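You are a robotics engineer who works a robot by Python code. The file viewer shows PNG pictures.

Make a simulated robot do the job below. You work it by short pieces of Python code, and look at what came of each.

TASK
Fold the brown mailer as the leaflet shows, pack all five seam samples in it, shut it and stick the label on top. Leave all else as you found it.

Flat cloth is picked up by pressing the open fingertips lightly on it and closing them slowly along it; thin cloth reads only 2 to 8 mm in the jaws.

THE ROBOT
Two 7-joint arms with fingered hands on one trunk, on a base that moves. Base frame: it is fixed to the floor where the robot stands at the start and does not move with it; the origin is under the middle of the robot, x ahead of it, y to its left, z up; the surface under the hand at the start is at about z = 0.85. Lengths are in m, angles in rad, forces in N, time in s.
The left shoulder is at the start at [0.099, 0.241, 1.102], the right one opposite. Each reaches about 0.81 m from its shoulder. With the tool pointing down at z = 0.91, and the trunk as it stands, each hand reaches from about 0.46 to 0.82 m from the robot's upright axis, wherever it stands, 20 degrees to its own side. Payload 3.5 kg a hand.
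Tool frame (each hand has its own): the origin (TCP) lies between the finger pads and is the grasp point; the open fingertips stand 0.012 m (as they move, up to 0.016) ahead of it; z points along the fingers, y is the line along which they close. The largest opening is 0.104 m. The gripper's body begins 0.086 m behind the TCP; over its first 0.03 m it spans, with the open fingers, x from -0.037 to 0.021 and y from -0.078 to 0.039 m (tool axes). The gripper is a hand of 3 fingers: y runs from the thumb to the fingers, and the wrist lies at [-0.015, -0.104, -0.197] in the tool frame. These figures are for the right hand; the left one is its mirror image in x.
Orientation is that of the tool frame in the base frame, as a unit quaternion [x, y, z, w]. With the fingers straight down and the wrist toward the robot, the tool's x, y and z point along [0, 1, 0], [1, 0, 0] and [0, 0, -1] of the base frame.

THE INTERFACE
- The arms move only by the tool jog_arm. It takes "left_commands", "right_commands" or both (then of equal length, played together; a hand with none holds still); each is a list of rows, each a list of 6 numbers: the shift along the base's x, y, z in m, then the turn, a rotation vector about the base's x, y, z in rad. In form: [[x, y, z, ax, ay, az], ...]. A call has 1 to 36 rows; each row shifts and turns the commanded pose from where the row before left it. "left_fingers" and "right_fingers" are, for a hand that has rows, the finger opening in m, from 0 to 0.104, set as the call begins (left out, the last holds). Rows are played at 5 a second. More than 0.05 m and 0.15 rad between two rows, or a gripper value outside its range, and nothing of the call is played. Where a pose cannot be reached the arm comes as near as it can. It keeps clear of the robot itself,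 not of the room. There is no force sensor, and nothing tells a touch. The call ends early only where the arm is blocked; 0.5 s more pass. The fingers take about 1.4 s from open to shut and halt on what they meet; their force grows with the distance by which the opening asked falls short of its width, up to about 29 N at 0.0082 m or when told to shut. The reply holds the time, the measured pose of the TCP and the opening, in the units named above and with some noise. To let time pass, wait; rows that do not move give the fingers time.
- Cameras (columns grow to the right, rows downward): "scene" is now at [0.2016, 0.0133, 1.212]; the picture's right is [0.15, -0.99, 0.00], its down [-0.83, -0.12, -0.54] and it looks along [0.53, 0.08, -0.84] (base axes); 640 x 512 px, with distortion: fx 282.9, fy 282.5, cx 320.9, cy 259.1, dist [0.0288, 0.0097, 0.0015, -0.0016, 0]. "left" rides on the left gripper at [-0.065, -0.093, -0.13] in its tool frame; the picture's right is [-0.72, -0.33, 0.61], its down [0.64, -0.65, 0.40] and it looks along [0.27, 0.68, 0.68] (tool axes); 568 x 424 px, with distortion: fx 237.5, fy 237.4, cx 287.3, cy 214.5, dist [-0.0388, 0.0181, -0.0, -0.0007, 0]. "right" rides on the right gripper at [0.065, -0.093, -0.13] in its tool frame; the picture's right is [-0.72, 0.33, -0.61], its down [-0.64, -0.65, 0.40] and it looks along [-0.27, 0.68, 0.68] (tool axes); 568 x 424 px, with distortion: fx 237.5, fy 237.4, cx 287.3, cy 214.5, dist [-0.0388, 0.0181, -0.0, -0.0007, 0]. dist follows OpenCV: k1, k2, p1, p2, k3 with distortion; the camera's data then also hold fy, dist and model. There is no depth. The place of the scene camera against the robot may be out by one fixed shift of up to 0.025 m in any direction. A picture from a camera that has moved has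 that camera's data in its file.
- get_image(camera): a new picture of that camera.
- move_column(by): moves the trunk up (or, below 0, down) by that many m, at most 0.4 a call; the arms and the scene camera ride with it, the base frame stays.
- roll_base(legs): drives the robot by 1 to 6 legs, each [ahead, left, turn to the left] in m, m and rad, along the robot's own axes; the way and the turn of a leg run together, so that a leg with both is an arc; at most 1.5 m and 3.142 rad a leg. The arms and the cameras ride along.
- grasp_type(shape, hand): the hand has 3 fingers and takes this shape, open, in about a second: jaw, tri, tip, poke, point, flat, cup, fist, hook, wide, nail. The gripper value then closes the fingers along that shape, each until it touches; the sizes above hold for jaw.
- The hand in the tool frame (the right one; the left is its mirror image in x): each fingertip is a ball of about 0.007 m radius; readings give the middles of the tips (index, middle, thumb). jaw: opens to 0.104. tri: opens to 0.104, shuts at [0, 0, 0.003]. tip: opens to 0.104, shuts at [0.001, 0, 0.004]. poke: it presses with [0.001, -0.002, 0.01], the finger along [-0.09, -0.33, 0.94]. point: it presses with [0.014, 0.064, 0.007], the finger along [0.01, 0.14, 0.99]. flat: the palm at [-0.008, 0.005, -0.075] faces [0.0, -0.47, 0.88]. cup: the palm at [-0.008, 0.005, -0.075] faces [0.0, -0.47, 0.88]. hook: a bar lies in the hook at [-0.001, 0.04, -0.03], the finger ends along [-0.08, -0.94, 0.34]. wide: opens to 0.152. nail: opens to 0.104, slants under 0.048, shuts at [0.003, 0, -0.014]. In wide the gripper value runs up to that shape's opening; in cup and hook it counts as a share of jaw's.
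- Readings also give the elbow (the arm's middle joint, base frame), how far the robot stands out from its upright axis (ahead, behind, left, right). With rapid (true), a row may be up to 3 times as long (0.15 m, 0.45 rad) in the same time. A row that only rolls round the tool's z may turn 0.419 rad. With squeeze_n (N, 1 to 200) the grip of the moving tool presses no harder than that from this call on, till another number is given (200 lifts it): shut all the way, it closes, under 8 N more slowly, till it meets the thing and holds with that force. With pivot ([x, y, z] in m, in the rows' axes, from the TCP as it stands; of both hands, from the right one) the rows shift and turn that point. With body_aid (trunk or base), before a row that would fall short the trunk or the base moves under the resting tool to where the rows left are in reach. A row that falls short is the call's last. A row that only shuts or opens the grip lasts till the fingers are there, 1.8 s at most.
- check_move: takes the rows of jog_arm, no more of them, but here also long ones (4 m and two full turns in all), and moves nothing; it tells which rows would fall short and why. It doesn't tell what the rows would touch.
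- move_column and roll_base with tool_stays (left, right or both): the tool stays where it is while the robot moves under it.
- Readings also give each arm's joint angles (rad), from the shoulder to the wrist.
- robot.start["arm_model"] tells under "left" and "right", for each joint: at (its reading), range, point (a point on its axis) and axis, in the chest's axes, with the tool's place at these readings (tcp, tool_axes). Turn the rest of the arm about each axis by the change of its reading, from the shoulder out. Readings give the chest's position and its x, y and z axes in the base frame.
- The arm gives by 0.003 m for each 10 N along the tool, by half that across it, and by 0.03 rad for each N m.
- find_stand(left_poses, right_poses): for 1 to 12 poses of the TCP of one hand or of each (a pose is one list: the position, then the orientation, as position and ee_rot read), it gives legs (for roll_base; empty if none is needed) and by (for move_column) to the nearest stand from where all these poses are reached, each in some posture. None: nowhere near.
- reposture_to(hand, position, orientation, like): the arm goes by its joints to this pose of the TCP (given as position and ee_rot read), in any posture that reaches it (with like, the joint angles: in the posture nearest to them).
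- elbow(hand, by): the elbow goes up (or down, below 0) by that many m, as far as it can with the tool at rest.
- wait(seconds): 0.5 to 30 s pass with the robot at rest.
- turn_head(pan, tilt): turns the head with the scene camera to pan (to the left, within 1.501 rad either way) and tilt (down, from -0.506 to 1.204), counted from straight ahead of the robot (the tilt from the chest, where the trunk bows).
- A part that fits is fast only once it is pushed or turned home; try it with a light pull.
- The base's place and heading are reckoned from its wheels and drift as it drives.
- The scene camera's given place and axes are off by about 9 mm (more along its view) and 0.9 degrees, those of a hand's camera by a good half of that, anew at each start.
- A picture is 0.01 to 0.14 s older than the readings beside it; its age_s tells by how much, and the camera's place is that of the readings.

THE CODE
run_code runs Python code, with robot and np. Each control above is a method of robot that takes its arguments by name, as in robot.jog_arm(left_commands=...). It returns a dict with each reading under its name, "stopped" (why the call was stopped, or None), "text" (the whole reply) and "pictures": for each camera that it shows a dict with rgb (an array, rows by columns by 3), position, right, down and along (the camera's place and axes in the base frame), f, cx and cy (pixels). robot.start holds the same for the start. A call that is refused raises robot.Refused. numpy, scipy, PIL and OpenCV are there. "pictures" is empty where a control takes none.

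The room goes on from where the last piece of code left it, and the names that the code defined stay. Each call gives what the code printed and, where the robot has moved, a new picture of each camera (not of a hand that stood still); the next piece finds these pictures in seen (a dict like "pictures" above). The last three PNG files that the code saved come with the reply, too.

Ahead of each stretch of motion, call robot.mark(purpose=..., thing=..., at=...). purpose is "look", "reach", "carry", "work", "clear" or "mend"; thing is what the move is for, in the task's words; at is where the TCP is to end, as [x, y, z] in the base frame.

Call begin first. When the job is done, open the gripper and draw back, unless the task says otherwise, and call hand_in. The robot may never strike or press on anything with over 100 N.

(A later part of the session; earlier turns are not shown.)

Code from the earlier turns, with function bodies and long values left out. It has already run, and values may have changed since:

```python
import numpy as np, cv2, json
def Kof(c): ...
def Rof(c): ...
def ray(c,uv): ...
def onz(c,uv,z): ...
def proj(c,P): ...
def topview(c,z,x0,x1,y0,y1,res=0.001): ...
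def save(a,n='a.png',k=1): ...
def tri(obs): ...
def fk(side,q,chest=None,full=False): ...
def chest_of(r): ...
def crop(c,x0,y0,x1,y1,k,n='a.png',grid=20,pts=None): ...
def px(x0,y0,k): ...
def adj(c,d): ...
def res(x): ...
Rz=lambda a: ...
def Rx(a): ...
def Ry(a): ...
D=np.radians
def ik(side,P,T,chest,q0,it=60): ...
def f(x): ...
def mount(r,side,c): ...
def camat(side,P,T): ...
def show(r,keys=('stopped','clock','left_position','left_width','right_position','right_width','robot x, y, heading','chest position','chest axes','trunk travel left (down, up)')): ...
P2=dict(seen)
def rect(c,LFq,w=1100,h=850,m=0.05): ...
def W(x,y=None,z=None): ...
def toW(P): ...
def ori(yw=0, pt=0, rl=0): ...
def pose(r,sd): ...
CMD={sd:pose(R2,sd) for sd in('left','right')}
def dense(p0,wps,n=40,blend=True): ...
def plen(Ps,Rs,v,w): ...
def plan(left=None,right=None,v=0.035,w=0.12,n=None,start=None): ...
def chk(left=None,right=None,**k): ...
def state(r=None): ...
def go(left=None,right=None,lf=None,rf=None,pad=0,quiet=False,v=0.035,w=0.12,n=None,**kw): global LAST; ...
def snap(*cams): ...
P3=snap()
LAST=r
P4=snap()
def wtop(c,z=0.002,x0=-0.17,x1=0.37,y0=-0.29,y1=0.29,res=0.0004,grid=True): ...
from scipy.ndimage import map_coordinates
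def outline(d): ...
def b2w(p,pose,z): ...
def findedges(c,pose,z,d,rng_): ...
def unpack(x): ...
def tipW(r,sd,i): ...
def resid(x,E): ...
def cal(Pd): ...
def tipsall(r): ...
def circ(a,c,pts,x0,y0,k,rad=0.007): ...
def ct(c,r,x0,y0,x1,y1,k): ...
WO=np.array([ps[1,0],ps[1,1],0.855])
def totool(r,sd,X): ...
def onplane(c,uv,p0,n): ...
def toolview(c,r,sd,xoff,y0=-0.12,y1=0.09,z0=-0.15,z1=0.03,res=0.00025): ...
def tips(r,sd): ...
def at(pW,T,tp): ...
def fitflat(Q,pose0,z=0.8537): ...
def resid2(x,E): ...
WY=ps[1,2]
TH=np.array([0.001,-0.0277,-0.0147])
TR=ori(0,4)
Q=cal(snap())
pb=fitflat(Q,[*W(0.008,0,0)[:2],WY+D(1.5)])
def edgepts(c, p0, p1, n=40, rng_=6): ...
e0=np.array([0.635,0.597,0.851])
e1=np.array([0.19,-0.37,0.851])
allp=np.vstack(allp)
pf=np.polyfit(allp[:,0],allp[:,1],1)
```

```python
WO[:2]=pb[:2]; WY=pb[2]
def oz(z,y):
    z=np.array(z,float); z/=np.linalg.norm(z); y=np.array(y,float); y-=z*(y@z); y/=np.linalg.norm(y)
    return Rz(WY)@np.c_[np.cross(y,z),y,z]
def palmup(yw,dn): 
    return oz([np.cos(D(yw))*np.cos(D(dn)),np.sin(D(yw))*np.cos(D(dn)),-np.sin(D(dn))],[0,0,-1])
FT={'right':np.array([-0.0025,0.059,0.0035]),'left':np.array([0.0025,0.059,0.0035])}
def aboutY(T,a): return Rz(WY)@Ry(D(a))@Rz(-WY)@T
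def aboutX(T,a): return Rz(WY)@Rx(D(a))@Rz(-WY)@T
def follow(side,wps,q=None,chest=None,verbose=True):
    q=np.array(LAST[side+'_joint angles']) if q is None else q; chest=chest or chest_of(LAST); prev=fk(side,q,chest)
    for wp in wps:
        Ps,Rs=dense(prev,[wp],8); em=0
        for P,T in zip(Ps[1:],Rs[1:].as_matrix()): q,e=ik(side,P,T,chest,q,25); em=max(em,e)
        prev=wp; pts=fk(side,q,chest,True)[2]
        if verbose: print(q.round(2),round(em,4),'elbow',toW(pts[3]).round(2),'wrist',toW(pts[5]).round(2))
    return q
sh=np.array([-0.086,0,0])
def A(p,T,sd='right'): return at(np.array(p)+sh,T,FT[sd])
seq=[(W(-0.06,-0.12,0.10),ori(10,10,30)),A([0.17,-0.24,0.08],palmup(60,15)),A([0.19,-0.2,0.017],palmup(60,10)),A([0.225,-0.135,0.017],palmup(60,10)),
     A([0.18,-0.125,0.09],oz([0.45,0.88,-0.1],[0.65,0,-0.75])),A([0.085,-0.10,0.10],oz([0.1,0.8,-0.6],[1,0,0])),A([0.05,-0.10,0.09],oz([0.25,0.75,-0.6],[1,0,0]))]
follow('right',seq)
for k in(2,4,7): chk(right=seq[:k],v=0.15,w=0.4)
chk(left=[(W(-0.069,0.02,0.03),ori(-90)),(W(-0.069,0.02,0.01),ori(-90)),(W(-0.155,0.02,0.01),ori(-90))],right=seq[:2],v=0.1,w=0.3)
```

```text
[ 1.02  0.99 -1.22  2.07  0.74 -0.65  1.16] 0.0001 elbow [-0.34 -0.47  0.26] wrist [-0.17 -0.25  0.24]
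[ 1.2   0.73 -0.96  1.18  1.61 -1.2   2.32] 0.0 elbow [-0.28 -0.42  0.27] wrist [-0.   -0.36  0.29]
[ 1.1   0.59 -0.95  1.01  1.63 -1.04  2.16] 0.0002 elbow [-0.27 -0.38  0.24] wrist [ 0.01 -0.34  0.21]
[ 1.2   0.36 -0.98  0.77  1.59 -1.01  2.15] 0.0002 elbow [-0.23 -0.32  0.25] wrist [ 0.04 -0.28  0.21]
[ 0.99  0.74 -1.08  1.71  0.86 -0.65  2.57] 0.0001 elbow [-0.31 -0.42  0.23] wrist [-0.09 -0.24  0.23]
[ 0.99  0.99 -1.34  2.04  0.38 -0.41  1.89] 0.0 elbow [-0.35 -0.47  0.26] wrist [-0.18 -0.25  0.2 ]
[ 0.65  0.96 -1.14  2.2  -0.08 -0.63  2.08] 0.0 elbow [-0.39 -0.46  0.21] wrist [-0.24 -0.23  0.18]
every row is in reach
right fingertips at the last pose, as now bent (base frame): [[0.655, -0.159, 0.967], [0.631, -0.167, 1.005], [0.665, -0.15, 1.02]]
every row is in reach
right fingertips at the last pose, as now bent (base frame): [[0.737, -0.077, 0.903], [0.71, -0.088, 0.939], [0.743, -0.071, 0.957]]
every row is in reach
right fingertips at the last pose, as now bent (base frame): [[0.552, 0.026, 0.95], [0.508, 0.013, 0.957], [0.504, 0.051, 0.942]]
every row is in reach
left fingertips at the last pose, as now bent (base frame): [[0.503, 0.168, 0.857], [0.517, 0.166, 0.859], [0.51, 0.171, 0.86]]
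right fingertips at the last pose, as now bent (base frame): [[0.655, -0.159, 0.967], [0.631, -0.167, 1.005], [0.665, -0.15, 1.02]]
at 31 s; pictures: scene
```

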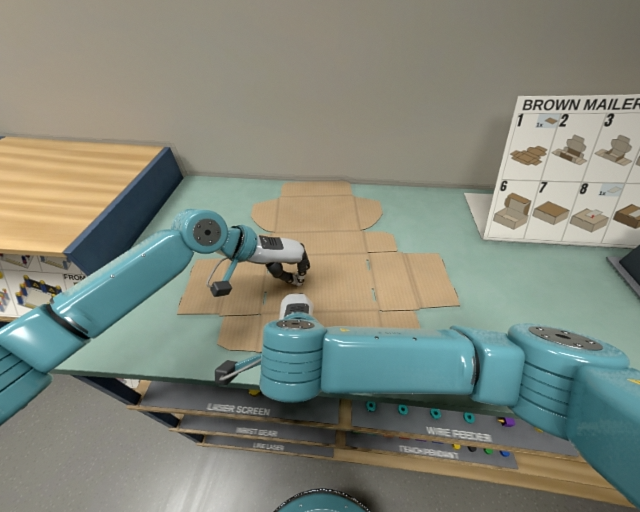

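```python
robot.mark(purpose="reach", thing="brown mailer, to draw it over the bench edge", at=W(-0.069,0.02,0.0105).tolist())
go(left=(W(-0.005,0.05,0.035),ori(-72,8)),right=(W(-0.12,0.0,0.06),ori(3,5,10)),v=0.03)
go(left=[(W(-0.069,0.02,0.032),ori(-90)),(W(-0.069,0.02,0.018),ori(-90))],right=seq[:2],lf=0.07,v=0.04,w=0.14)
r=robot.grasp_type(shape='jaw',hand='right'); LAST=r
go(left=(W(-0.069,0.02,0.0105),ori(-90)),v=0.004)
Q=cal(snap())
save(np.hstack([toolview(Q['right'],LAST,'left',0.0),toolview(Q['scene'],LAST,'left',0.0)]),'a.png')
```

```text
left jaw w 0.0 TCP [-5.7 50.1 34.8] err [-0.7  0.1 -0.2] rot [-0.2  0.   0.3] q [ 0.94  0.45 -0.9   1.45  1.28 -1.03 -0.58]
   tipsW [[-10.6, 43.5, 30.8], [1.7, 51.0, 31.7], [-5.3, 50.7, 33.8]] tool [[-6.7, 4.1, 4.6], [7.3, 1.0, 3.3], [0.5, -0.6, 0.9]]
right nail w 0.0412 TCP [-119.9    0.1   61.5] err [0.1 0.1 1.5] rot [ 0.1 -0.   0.2] q [ 0.99  0.4  -1.36  2.13  0.26 -1.56  1.46]
   tipsW [[-94.1, -0.0, 77.5], [-126.1, -16.9, 105.9], [-149.3, -3.0, 73.3]] tool [[0.9, 27.0, -13.7], [-8.5, -3.2, -47.1], [1.1, -28.4, -14.4]]
left jaw w 0.0686 TCP [-70.4  21.8  17.6] err [-1.4  1.8 -0.4] rot [-0.1 -0.2 -0. ] q [ 0.96  0.38 -1.02  1.5   1.29 -1.2  -0.7 ]
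   tipsW [[-76.6, -20.6, 13.7], [-58.7, -21.2, 14.4], [-70.1, 65.0, 13.8]] tool [[-6.2, 42.4, 3.9], [11.7, 43.0, 3.3], [0.2, -43.2, 3.7]]
right nail w 0.0412 TCP [  91.9 -230.2  137.9] err [-0.2  0.7  0. ] rot [-0.  -0.1  0.1] q [ 1.16  0.71 -0.89  1.19  1.56 -1.23  2.32]
   tipsW [[82.6, -248.2, 115.4], [62.2, -264.7, 153.1], [89.5, -236.4, 169.1]] tool [[0.9, 27.0, -13.7], [-8.5, -3.2, -47.1], [1.1, -28.4, -14.4]]
left jaw w 0.068 TCP [-67.9  20.4  14.4] err [1.1 0.4 3.9] rot [-0.4 -0.4 -0. ] q [ 0.96  0.38 -1.02  1.49  1.29 -1.18 -0.71]
   tipsW [[-74.1, -22.0, 10.8], [-57.1, -21.2, 10.3], [-67.7, 63.6, 10.4]] tool [[-6.2, 42.4, 3.9], [10.8, 41.6, 4.5], [0.2, -43.2, 3.7]]
right jaw w 0.0989 TCP [  91.4 -230.3  137.9] err [-0.7  0.7  0. ] rot [-0.1 -0.2  0.2] q [ 1.16  0.71 -0.89  1.19  1.56 -1.23  2.31]
   tipsW [[90.4, -243.6, 81.0], [76.3, -234.5, 80.7], [100.2, -214.9, 193.8]] tool [[5.6, 58.1, 3.1], [-11.2, 58.1, 4.0], [0.2, -58.6, 2.6]]
at 38 s; pictures: scene, right, left, a.png
```

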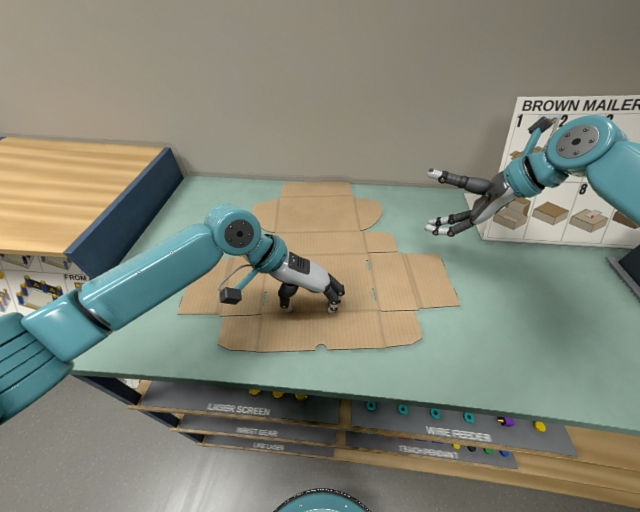

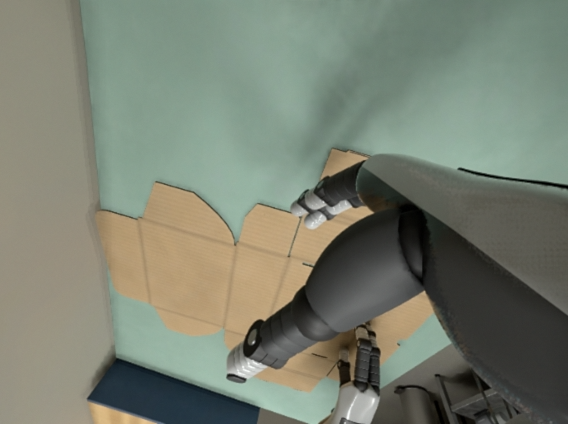

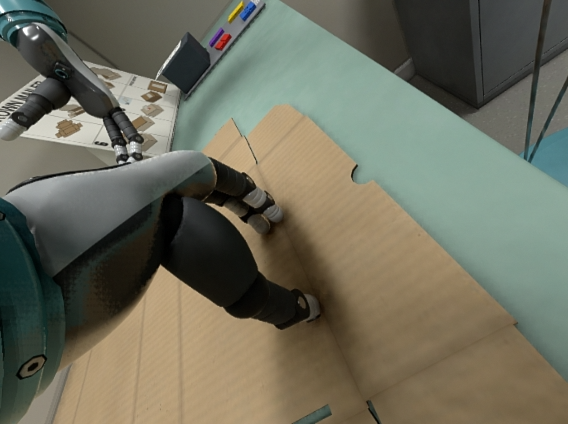

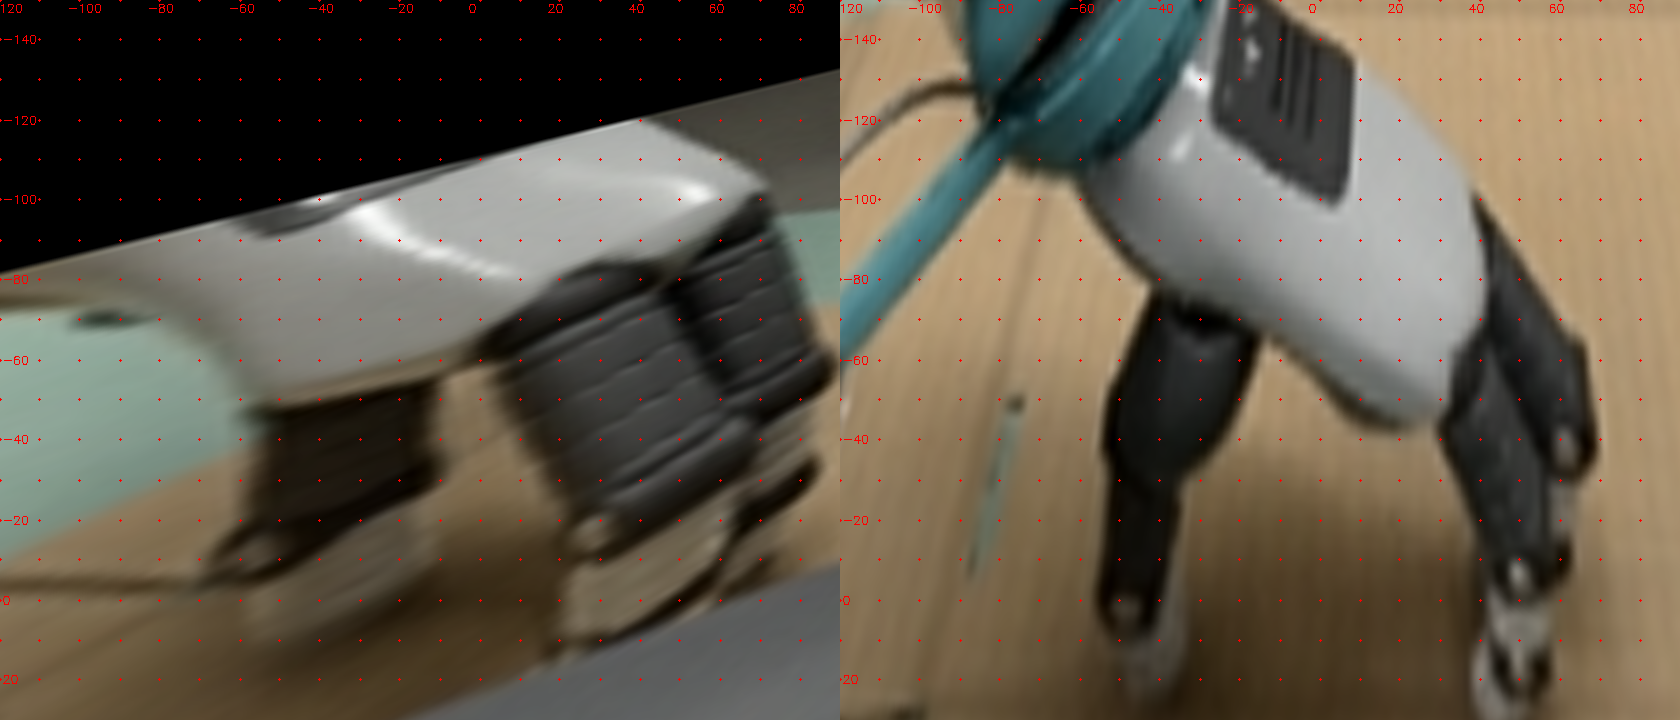

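```python
robot.mark(purpose="carry", thing="brown mailer", at=W(-0.129,0.02,0.0115).tolist())
go(left=(W(-0.129,0.02,0.0115),ori(-90)),v=0.012)
Q=cal(snap())
save(wtop(Q['scene'],z=0.0027,x0=-0.26,x1=0.38,res=0.0005))
pb=fitflat(Q,[*W(-0.058,0,0)[:2],WY])
```

```text
left jaw w 0.0693 TCP [-127.5   19.1   13.9] err [ 1.5 -0.9  2.4] rot [-0.4 -0.5  0.1] q [ 0.87  0.47 -1.05  1.77  1.19 -1.18 -0.53]
   tipsW [[-133.6, -23.3, 10.2], [-116.1, -23.3, 10.0], [-127.3, 62.3, 9.9]] tool [[-6.2, 42.4, 3.9], [11.3, 42.4, 4.3], [0.2, -43.2, 3.7]]
right jaw w 0.0989 TCP [  91.7 -230.4  137.5] err [-0.4  0.6 -0.4] rot [ 0.1 -0.2  0.2] q [ 1.16  0.71 -0.89  1.19  1.56 -1.23  2.31]
   tipsW [[90.8, -243.5, 80.6], [76.6, -234.4, 80.3], [100.5, -215.2, 193.5]] tool [[5.6, 58.1, 3.1], [-11.2, 58.1, 4.0], [0.2, -58.6, 2.6]]
[11, 0, 11] 0.71 [-37.6  -2.6] 1.63
at 40 s; pictures: scene, left, a.png
```

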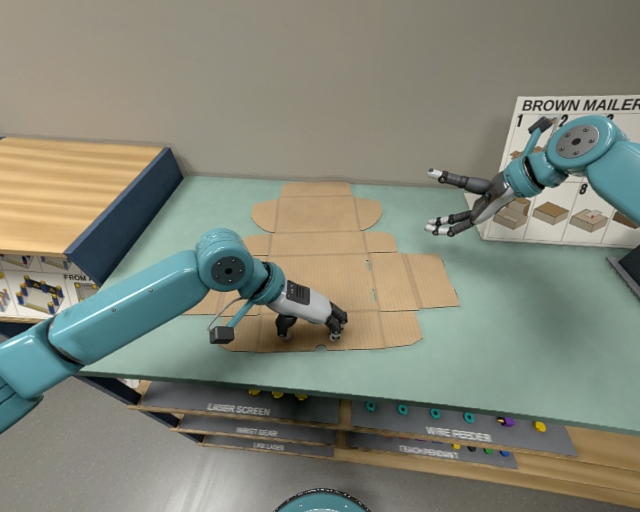

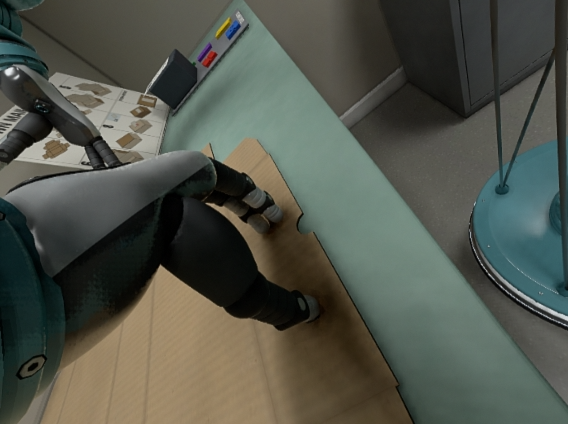

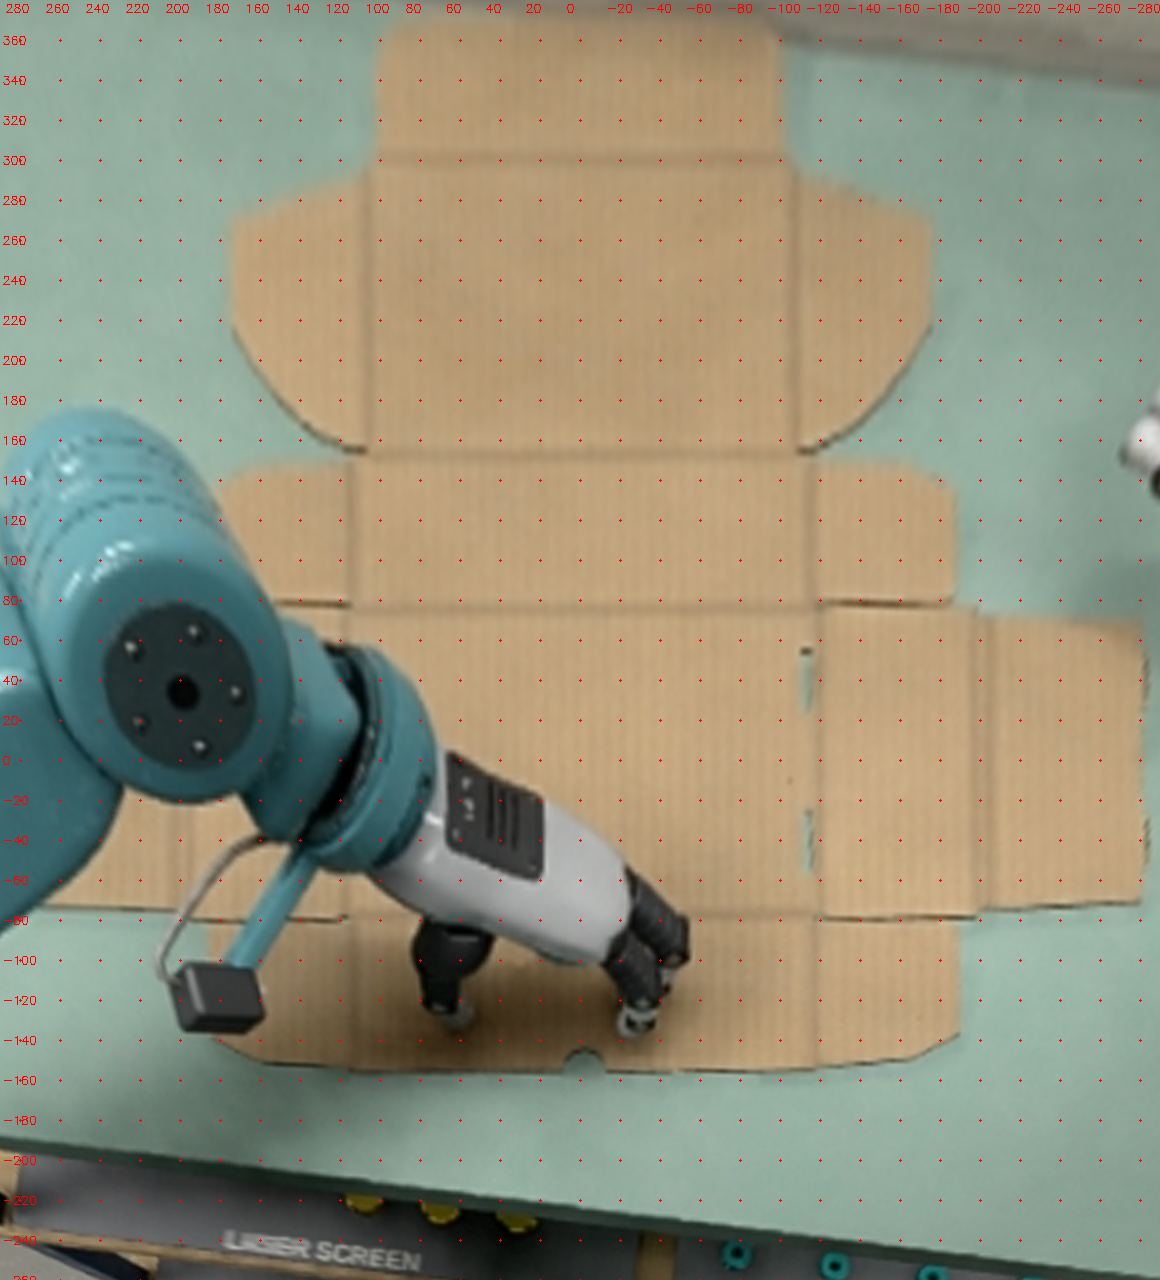

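```python
robot.mark(purpose="mend", thing="brown mailer, to draw it over the bench edge", at=W(-0.069,0.01,0.0).tolist())
go(left=[(W(-0.122,0.02,0.026),ori(-90)),(W(-0.069,0.01,0.026),ori(-90))],v=0.03,quiet=True)
r=robot.grasp_type(shape='wide',hand='left'); LAST=r; state()
Q=cal(snap())
save(np.hstack([toolview(Q['left'],LAST,'left',-0.005,y1=0.12),toolview(Q['scene'],LAST,'left',0.0,y1=0.12)]),'a.png')
```

```text
left wide w 0.1497 TCP [-68.9   9.1  25.1] err [ 0.1 -0.9 -0.9] rot [-0.1 -0.4 -0. ] q [ 0.98  0.35 -1.02  1.5   1.28 -1.21 -0.68]
   tipsW [[-75.0, -72.1, 37.0], [-57.9, -70.7, 36.4], [-68.8, 90.9, 39.4]] tool [[-6.0, 81.2, -11.9], [11.1, 79.8, -11.1], [0.2, -81.8, -14.4]]
right jaw w 0.0989 TCP [  91.7 -230.4  137.5] err [-0.4  0.6 -0.4] rot [ 0.1 -0.3  0.3] q [ 1.16  0.71 -0.89  1.19  1.56 -1.23  2.32]
   tipsW [[90.9, -243.6, 80.6], [76.7, -234.5, 80.3], [100.4, -215.2, 193.5]] tool [[5.6, 58.1, 3.1], [-11.2, 58.1, 4.0], [0.2, -58.6, 2.6]]
at 42 s; pictures: scene, left, a.png
```

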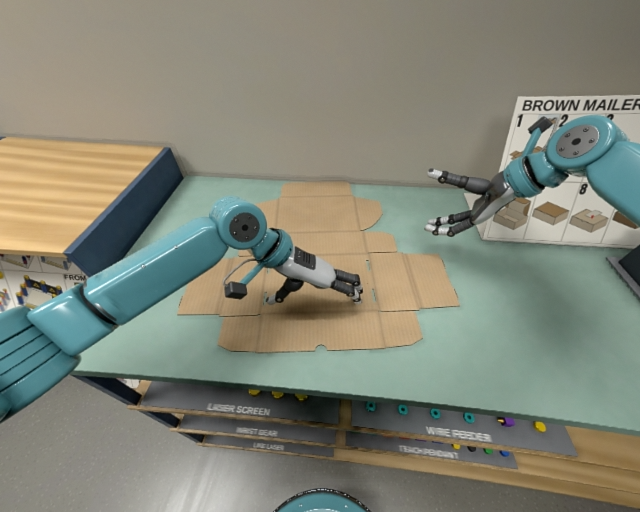

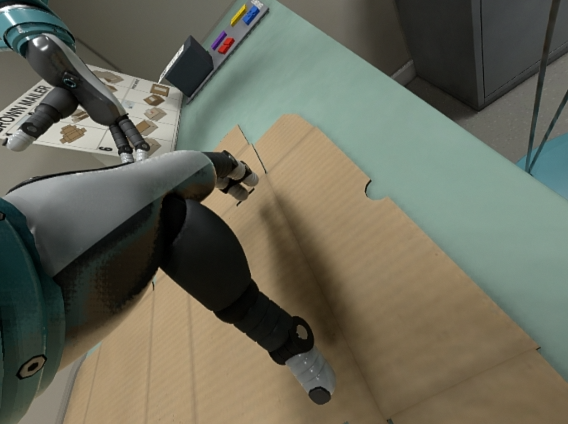

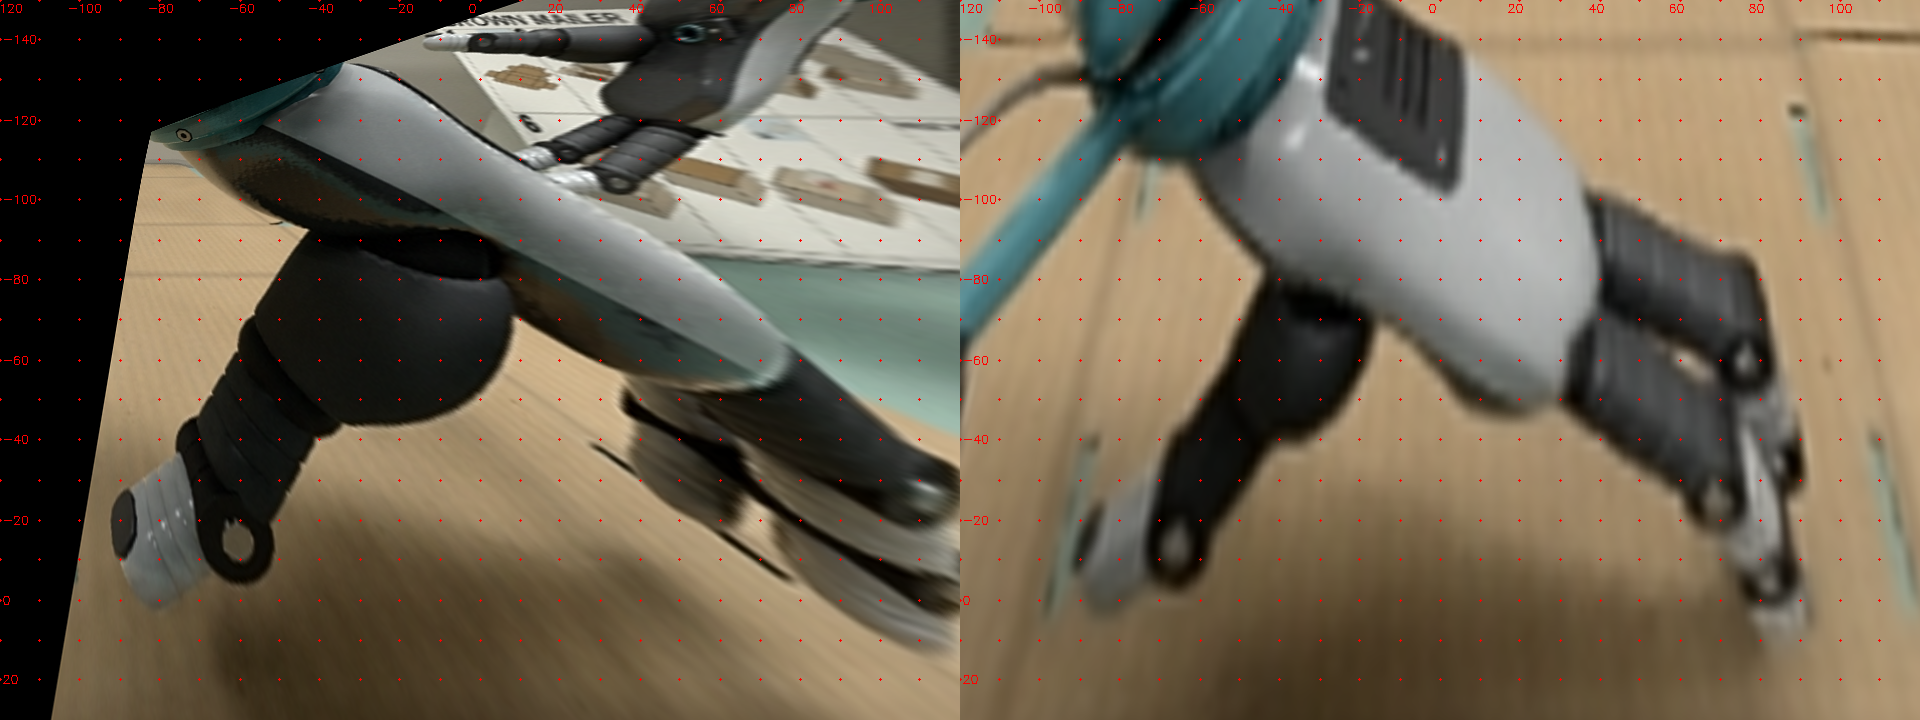

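```python
TLw=ori(-90,1.3)
robot.mark(purpose="carry", thing="brown mailer", at=W(-0.099,0.01,-0.0055).tolist())
go(left=[(W(-0.069,0.01,0.004),TLw)],v=0.015,quiet=True)
go(left=[(W(-0.069,0.01,-0.0055),TLw)],v=0.005)
go(left=(W(-0.099,0.01,-0.0055),TLw),v=0.008)
Q=cal(snap())
save(wtop(Q['scene'],z=0.0027,x0=-0.26,x1=0.38,res=0.0005))
```

```text
left wide w 0.1519 TCP [-69.1   9.3  -4.3] err [-0.1 -0.7  1.2] rot [ 0.2 -0.2 -0. ] q [ 0.93  0.35 -1.02  1.44  1.28 -1.15 -0.75]
   tipsW [[-75.7, -72.8, 12.0], [-58.0, -72.5, 9.7], [-68.1, 93.6, 8.9]] tool [[-6.5, 82.4, -14.7], [11.2, 82.1, -12.3], [1.0, -84.0, -14.9]]
right jaw w 0.0989 TCP [  91.8 -230.5  137.5] err [-0.3  0.5 -0.4] rot [ 0.1 -0.3  0.3] q [ 1.16  0.71 -0.89  1.19  1.56 -1.23  2.32]
   tipsW [[90.9, -243.6, 80.6], [76.8, -234.6, 80.3], [100.5, -215.3, 193.5]] tool [[5.6, 58.1, 3.1], [-11.2, 58.1, 4.0], [0.2, -58.6, 2.6]]
left wide w 0.1519 TCP [-99.7  10.2  -4.8] err [-0.7  0.2  0.7] rot [ 0.1 -0.4 -0.2] q [ 0.88  0.39 -1.04  1.58  1.23 -1.14 -0.66]
   tipsW [[-106.7, -71.8, 11.6], [-89.0, -71.6, 9.3], [-98.5, 94.5, 8.3]] tool [[-6.5, 82.4, -14.7], [11.2, 82.1, -12.3], [1.0, -84.0, -14.9]]
right jaw w 0.0989 TCP [  91.7 -230.4  137.6] err [-0.4  0.6 -0.3] rot [ 0.1 -0.3  0.3] q [ 1.16  0.71 -0.89  1.19  1.56 -1.23  2.31]
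   tipsW [[90.9, -243.6, 80.7], [76.7, -234.5, 80.4], [100.4, -215.2, 193.6]] tool [[5.6, 58.1, 3.1], [-11.2, 58.1, 4.0], [0.2, -58.6, 2.6]]
at 45 s; pictures: scene, left, a.png
```

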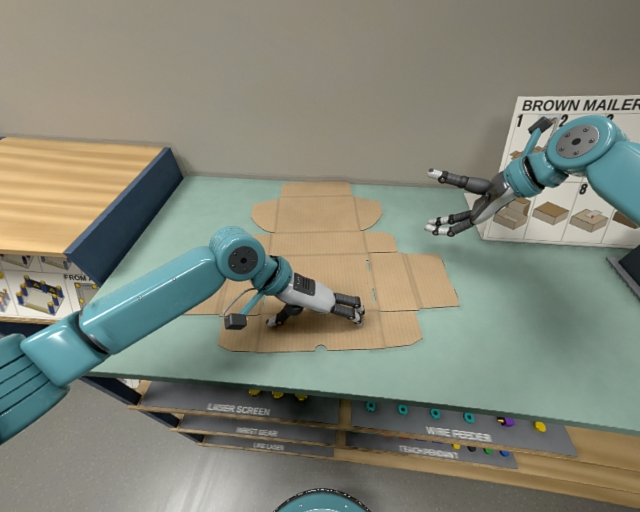

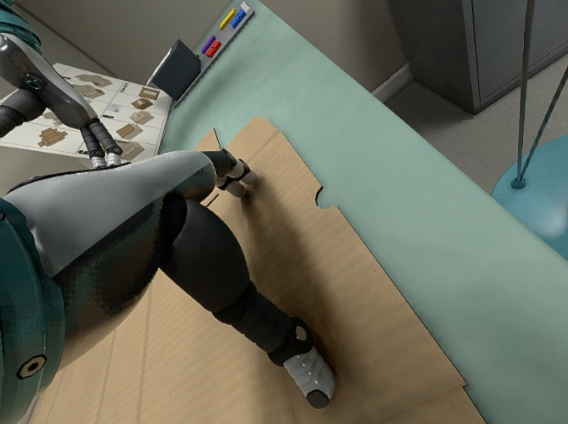

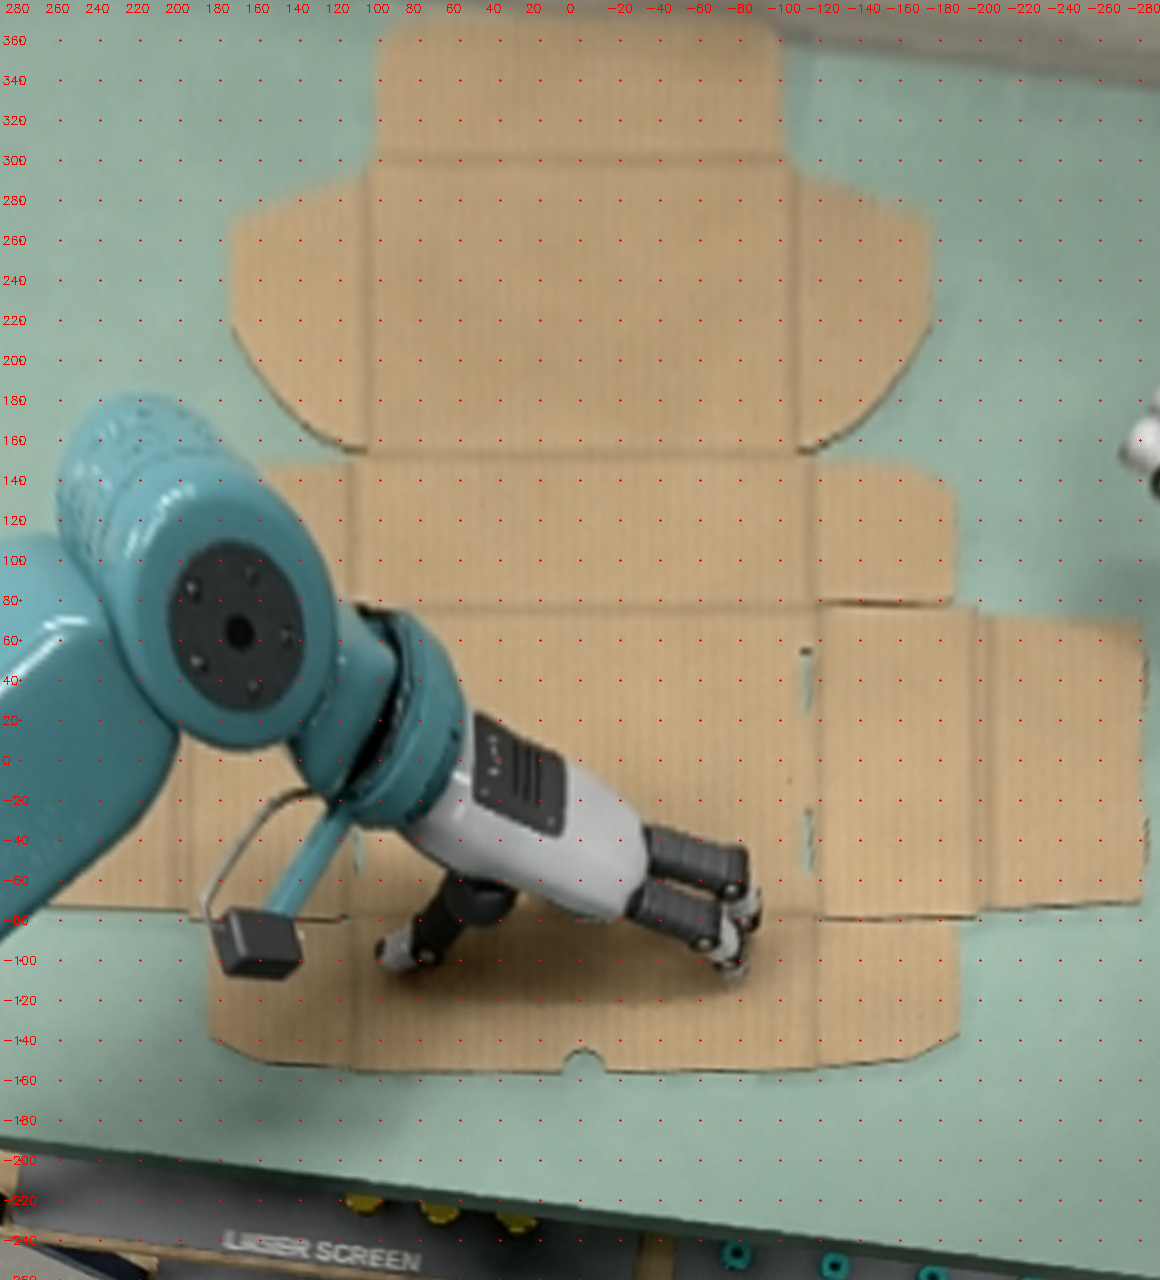

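```python
Wsave=(WO.copy(),WY)
MIDr=np.array([-0.0112,0.0581,0.004]); FLw=np.array([0.0025,0.081,-0.0125])
TRh=palmup(75,35); TLh=ori(-8,-6)
robot.mark(purpose="mend", thing="brown mailer, to draw it over the bench edge", at=at([0.088,0.235,0.005],TLh,FLw)[0].tolist())
lw=[(W(-0.095,0.02,0.025),ori(-88,0)),at([0.092,0.235,0.035],TLh,FLw),at([0.092,0.235,0.016],TLh,FLw)]
rw=[at([0.092,-0.24,0.04],TRh,MIDr),at([0.092,-0.24,0.016],TRh,MIDr)]
chk(left=lw,right=rw)
follow('left',lw)
go(left=lw,right=rw,v=0.04,w=0.14)
go(left=at([0.090,0.235,0.005],TLh,FLw),right=at([0.090,-0.24,0.005],TRh,MIDr),v=0.005)
```

```text
every row is in reach
left fingertips at the last pose, as now bent (base frame): [[0.809, 0.292, 0.87], [0.816, 0.307, 0.868], [0.661, 0.369, 0.887]]
right fingertips at the last pose, as now bent (base frame): [[0.681, -0.162, 0.868], [0.667, -0.153, 0.866], [0.711, -0.103, 0.964]]
[ 0.92  0.43 -1.02  1.65  1.23 -1.21 -0.57] 0.0 elbow [-0.25  0.35  0.19] wrist [-0.08  0.12  0.22]
[ 0.8   0.72 -0.76  1.71  0.68 -1.3   0.57] 0.0 elbow [-0.3   0.43  0.2 ] wrist [-0.07  0.27  0.24]
[ 0.77  0.71 -0.77  1.68  0.66 -1.25  0.57] 0.0 elbow [-0.3   0.43  0.2 ] wrist [-0.07  0.27  0.22]
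left wide w 0.1515 TCP [ 10.5 245.2  12.9] err [-0.1  1.3  0.9] rot [-0.  -0.  -0.2] q [ 0.78  0.72 -0.77  1.69  0.66 -1.26  0.56]
   tipsW [[92.2, 226.9, 18.9], [94.2, 244.5, 16.6], [-69.8, 254.8, 37.0]] tool [[-6.5, 82.4, -14.7], [11.2, 82.1, -12.3], [-2.0, -82.9, -15.5]]
right jaw w 0.0989 TCP [ 111.9 -213.2   66.2] err [1.3 0.7 0.3] rot [-0.1 -0.1  0.1] q [ 1.39  0.33 -1.11  0.53  1.42 -1.39  1.91]
   tipsW [[109.4, -244.4, 16.9], [93.4, -239.4, 16.3], [121.2, -178.7, 112.7]] tool [[5.6, 58.1, 3.1], [-11.2, 58.1, 4.0], [0.2, -58.6, 2.6]]
left wide w 0.1515 TCP [  7.3 244.1   2.5] err [-1.3  0.2  1.5] rot [ 0.1 -0.1  0.1] q [ 0.76  0.71 -0.77  1.68  0.64 -1.24  0.57]
   tipsW [[89.1, 226.2, 8.6], [91.0, 243.8, 6.3], [-73.1, 253.2, 26.5]] tool [[-6.5, 82.4, -14.7], [11.2, 82.1, -12.3], [-2.0, -82.9, -15.5]]
right jaw w 0.0989 TCP [ 108.7 -212.8   55.5] err [0.1 1.1 0.6] rot [-0.2 -0.1  0.2] q [ 1.36  0.34 -1.11  0.54  1.41 -1.37  1.91]
   tipsW [[106.4, -244.1, 6.2], [90.2, -239.1, 5.6], [118.0, -178.2, 101.9]] tool [[5.6, 58.1, 3.1], [-11.3, 58.1, 4.0], [0.2, -58.6, 2.6]]
at 50 s; pictures: scene, right, left
```

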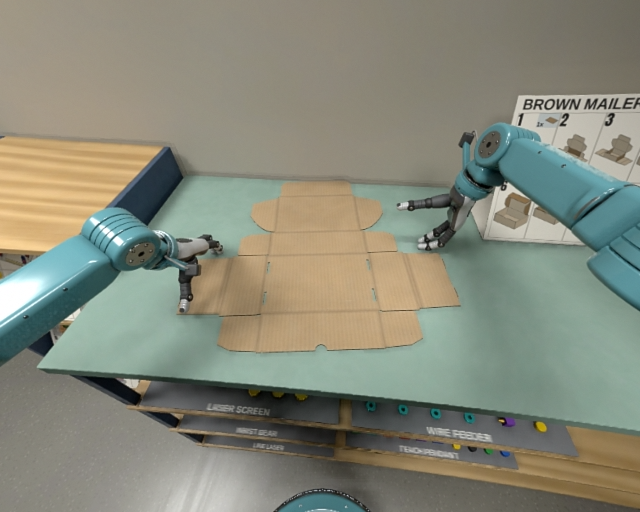

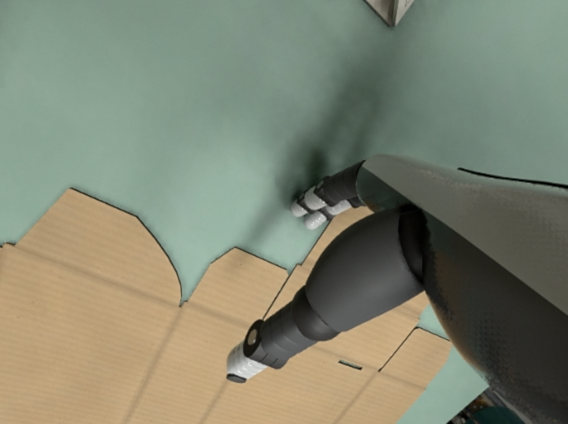

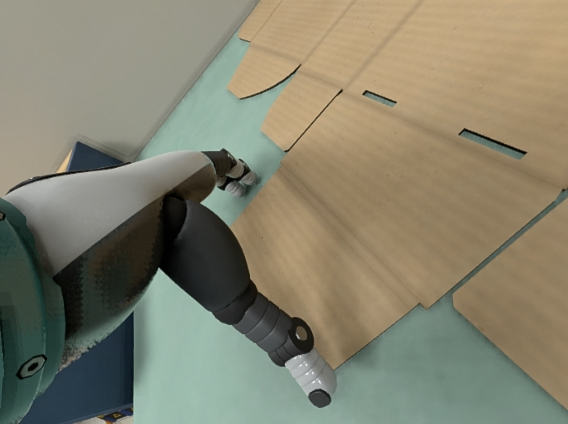

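```python
robot.mark(purpose="carry", thing="brown mailer", at=at([0.022,0.235,0.0035],TLh,FLw)[0].tolist())
go(left=[at([0.085,0.235,0.0035],TLh,FLw),at([0.022,0.235,0.0035],TLh,FLw)],right=[at([0.085,-0.24,0.0035],TRh,MIDr),at([0.004,-0.24,0.0035],TRh,MIDr)],v=0.012)
Q=cal(snap())
save(wtop(Q['scene'],z=0.0027,x0=-0.26,x1=0.38,res=0.0005))
```

```text
left wide w 0.1515 TCP [-58.9 246.4   0. ] err [0.5 2.5 0.5] rot [ 0.  -0.5  0.2] q [ 0.6   0.85 -0.77  1.97  0.58 -1.26  0.74]
   tipsW [[22.5, 229.2, 6.0], [24.8, 246.3, 4.4], [-139.4, 255.3, 23.4]] tool [[-6.0, 82.0, -13.9], [11.2, 82.1, -12.3], [-2.0, -82.9, -15.5]]
right jaw w 0.1023 TCP [  23.5 -214.1   55.7] err [ 0.9 -0.2  2.3] rot [-0.3 -0.4  0.1] q [ 1.18  0.72 -1.12  1.33  1.41 -1.36  2.3 ]
   tipsW [[23.2, -243.3, 7.8], [5.2, -240.5, 5.8], [32.6, -179.4, 102.1]] tool [[6.9, 55.5, 4.5], [-11.3, 58.1, 4.0], [0.2, -58.6, 2.6]]
at 52 s; pictures: scene, right, left, a.png
```

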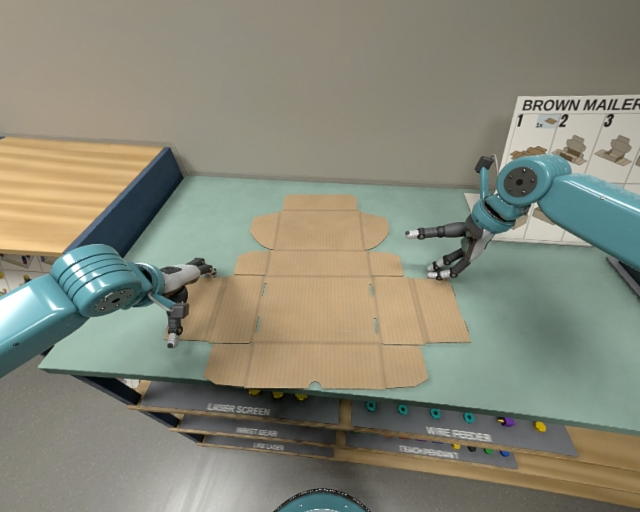

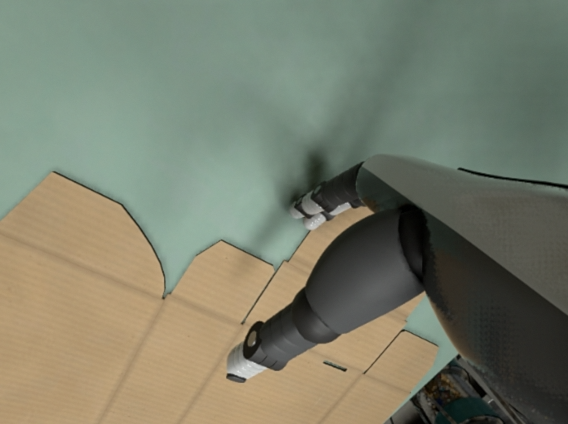

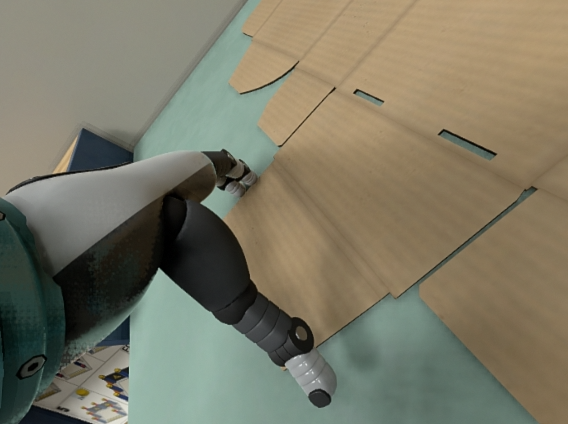

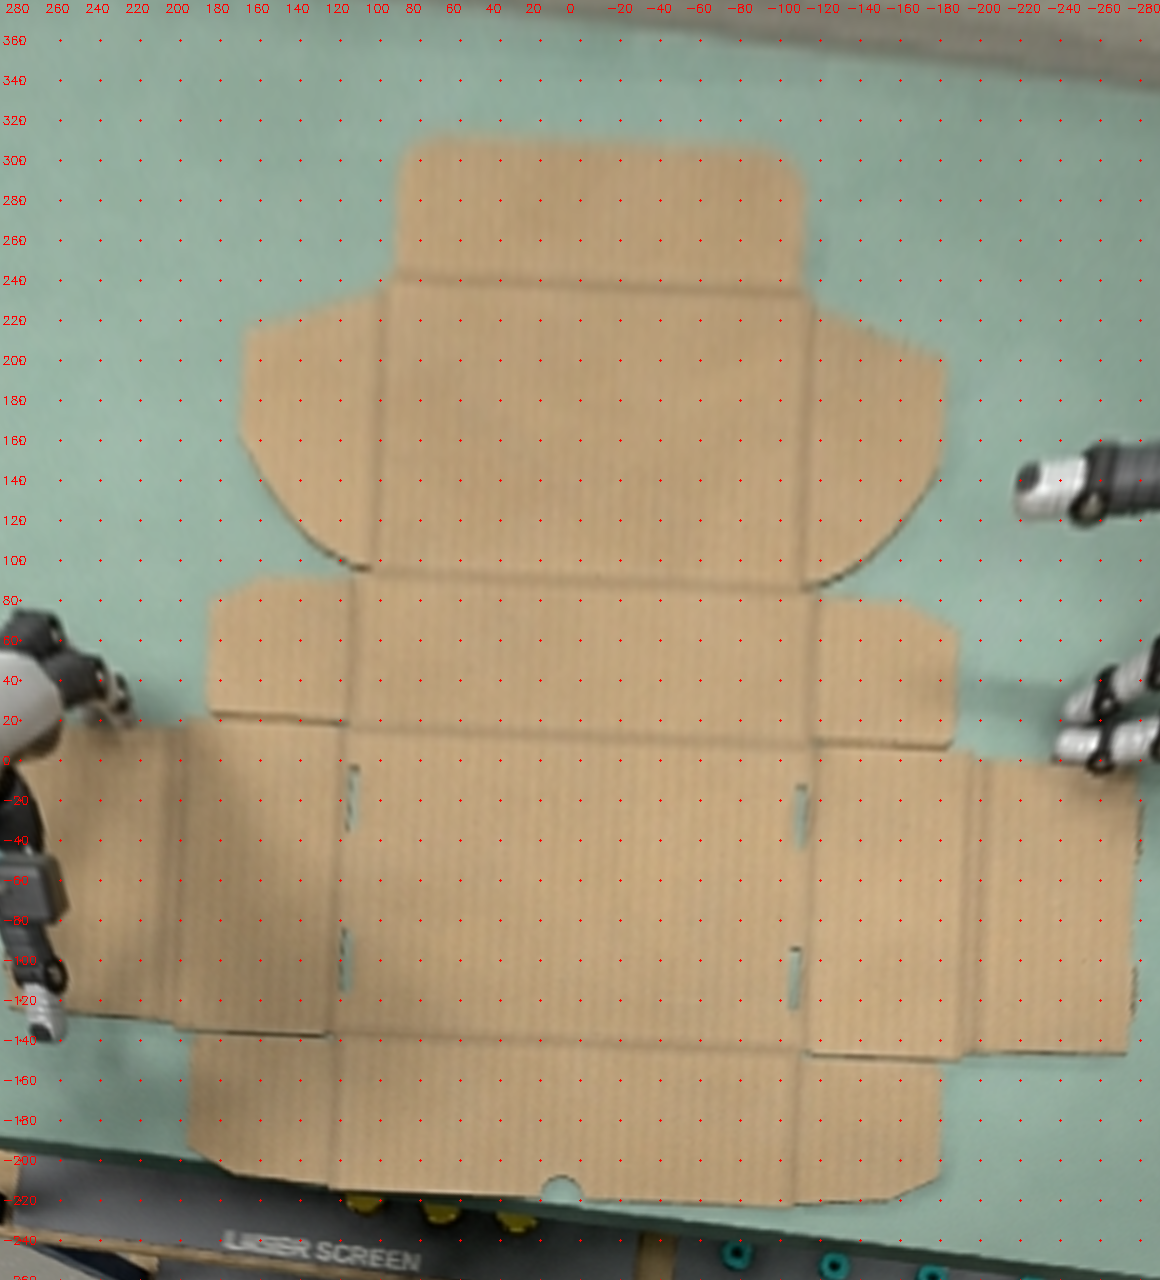

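```python
pb=fitflat(Q,[*W(-0.064,0.004,0)[:2],WY-D(2.2)])
BN=np.array([.909,-.416,0]); BN/=np.linalg.norm(BN); BT=np.array([-BN[1],BN[0],0]); BY=np.arctan2(BN[1],BN[0]); EDGE=0.329
def leg_to(xy,h,r=None):
    r=r or LAST; x0,y0,h0=r['robot x, y, heading']; dd=Rz(-h0)[:2,:2]@(np.array(xy)-[x0,y0]); th=h-h0
    if abs(th)<1e-6: return [dd[0],dd[1],0.]
    V=np.array([[np.sin(th),np.cos(th)-1],[1-np.cos(th),np.sin(th)]])/th
    a=np.linalg.solve(V,dd); return [float(a[0]),float(a[1]),float(th)]
def roll(legs,**k):
    global LAST
    b0=LAST['robot x, y, heading']; r=robot.roll_base(legs=legs,**k); b1=r['robot x, y, heading']; LAST=r
    if not k.get('tool_stays'):
        Rm=Rz(b1[2]-b0[2])
        for sd in CMD: CMD[sd]=(Rm@(CMD[sd][0]-[b0[0],b0[1],0])+[b1[0],b1[1],0],Rm@CMD[sd][1])
    print(r['stopped'],b1); return r
x0,y0,h0=LAST['robot x, y, heading']; dth=BY-pb[2]
new=Rz(dth)[:2,:2]@(np.array([x0,y0])-pb[:2])+pb[:2]-0.09*BN[:2]
lg=leg_to(new,h0+dth); print(np.degrees(dth),lg,pb[:2]@BN[:2]-EDGE)
robot.mark(purpose="carry", thing="brown mailer", at=(CMD['left'][0]-0.07*BN).tolist())
roll([lg]); state()
Q=cal(snap())
WO[:2]=pb[:2]-0.09*BN[:2]; WY=BY
save(wtop(Q['scene'],z=0.0027,x0=-0.2,x1=0.38,res=0.0005))
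```

```text
[80, 28, 25] 0.46 [-64.1   3.9] -2.37
-4.632175423801021 [-0.09052816256444077, 0.042509495060066516, -0.08084671267529153] 0.1565305225581184
None [0.0699, 0.3498, -0.423]
left wide w 0.1505 TCP [-128.1  254.1    0.4] err [3.  4.8 0.9] rot [-0.1 -0.6  0. ] q [ 0.6   0.85 -0.77  1.97  0.58 -1.26  0.74]
   tipsW [[-46.6, 230.7, 6.8], [-44.3, 247.1, 6.0], [-207.8, 269.6, 23.6]] tool [[-5.3, 83.7, -14.3], [11.2, 82.5, -13.4], [-2.0, -82.9, -15.5]]
right jaw w 0.1039 TCP [ -85.8 -208.9   57.2] err [-0.7  4.6  3.8] rot [-0.3  0.3 -0.1] q [ 1.18  0.72 -1.12  1.33  1.41 -1.37  2.3 ]
   tipsW [[-90.5, -240.2, 7.5], [-108.4, -234.4, 6.9], [-73.3, -175.0, 103.5]] tool [[6.2, 58.5, 3.5], [-12.6, 59.3, 3.4], [0.2, -58.6, 2.6]]
at 54 s; pictures: scene, right, left, a.png
```

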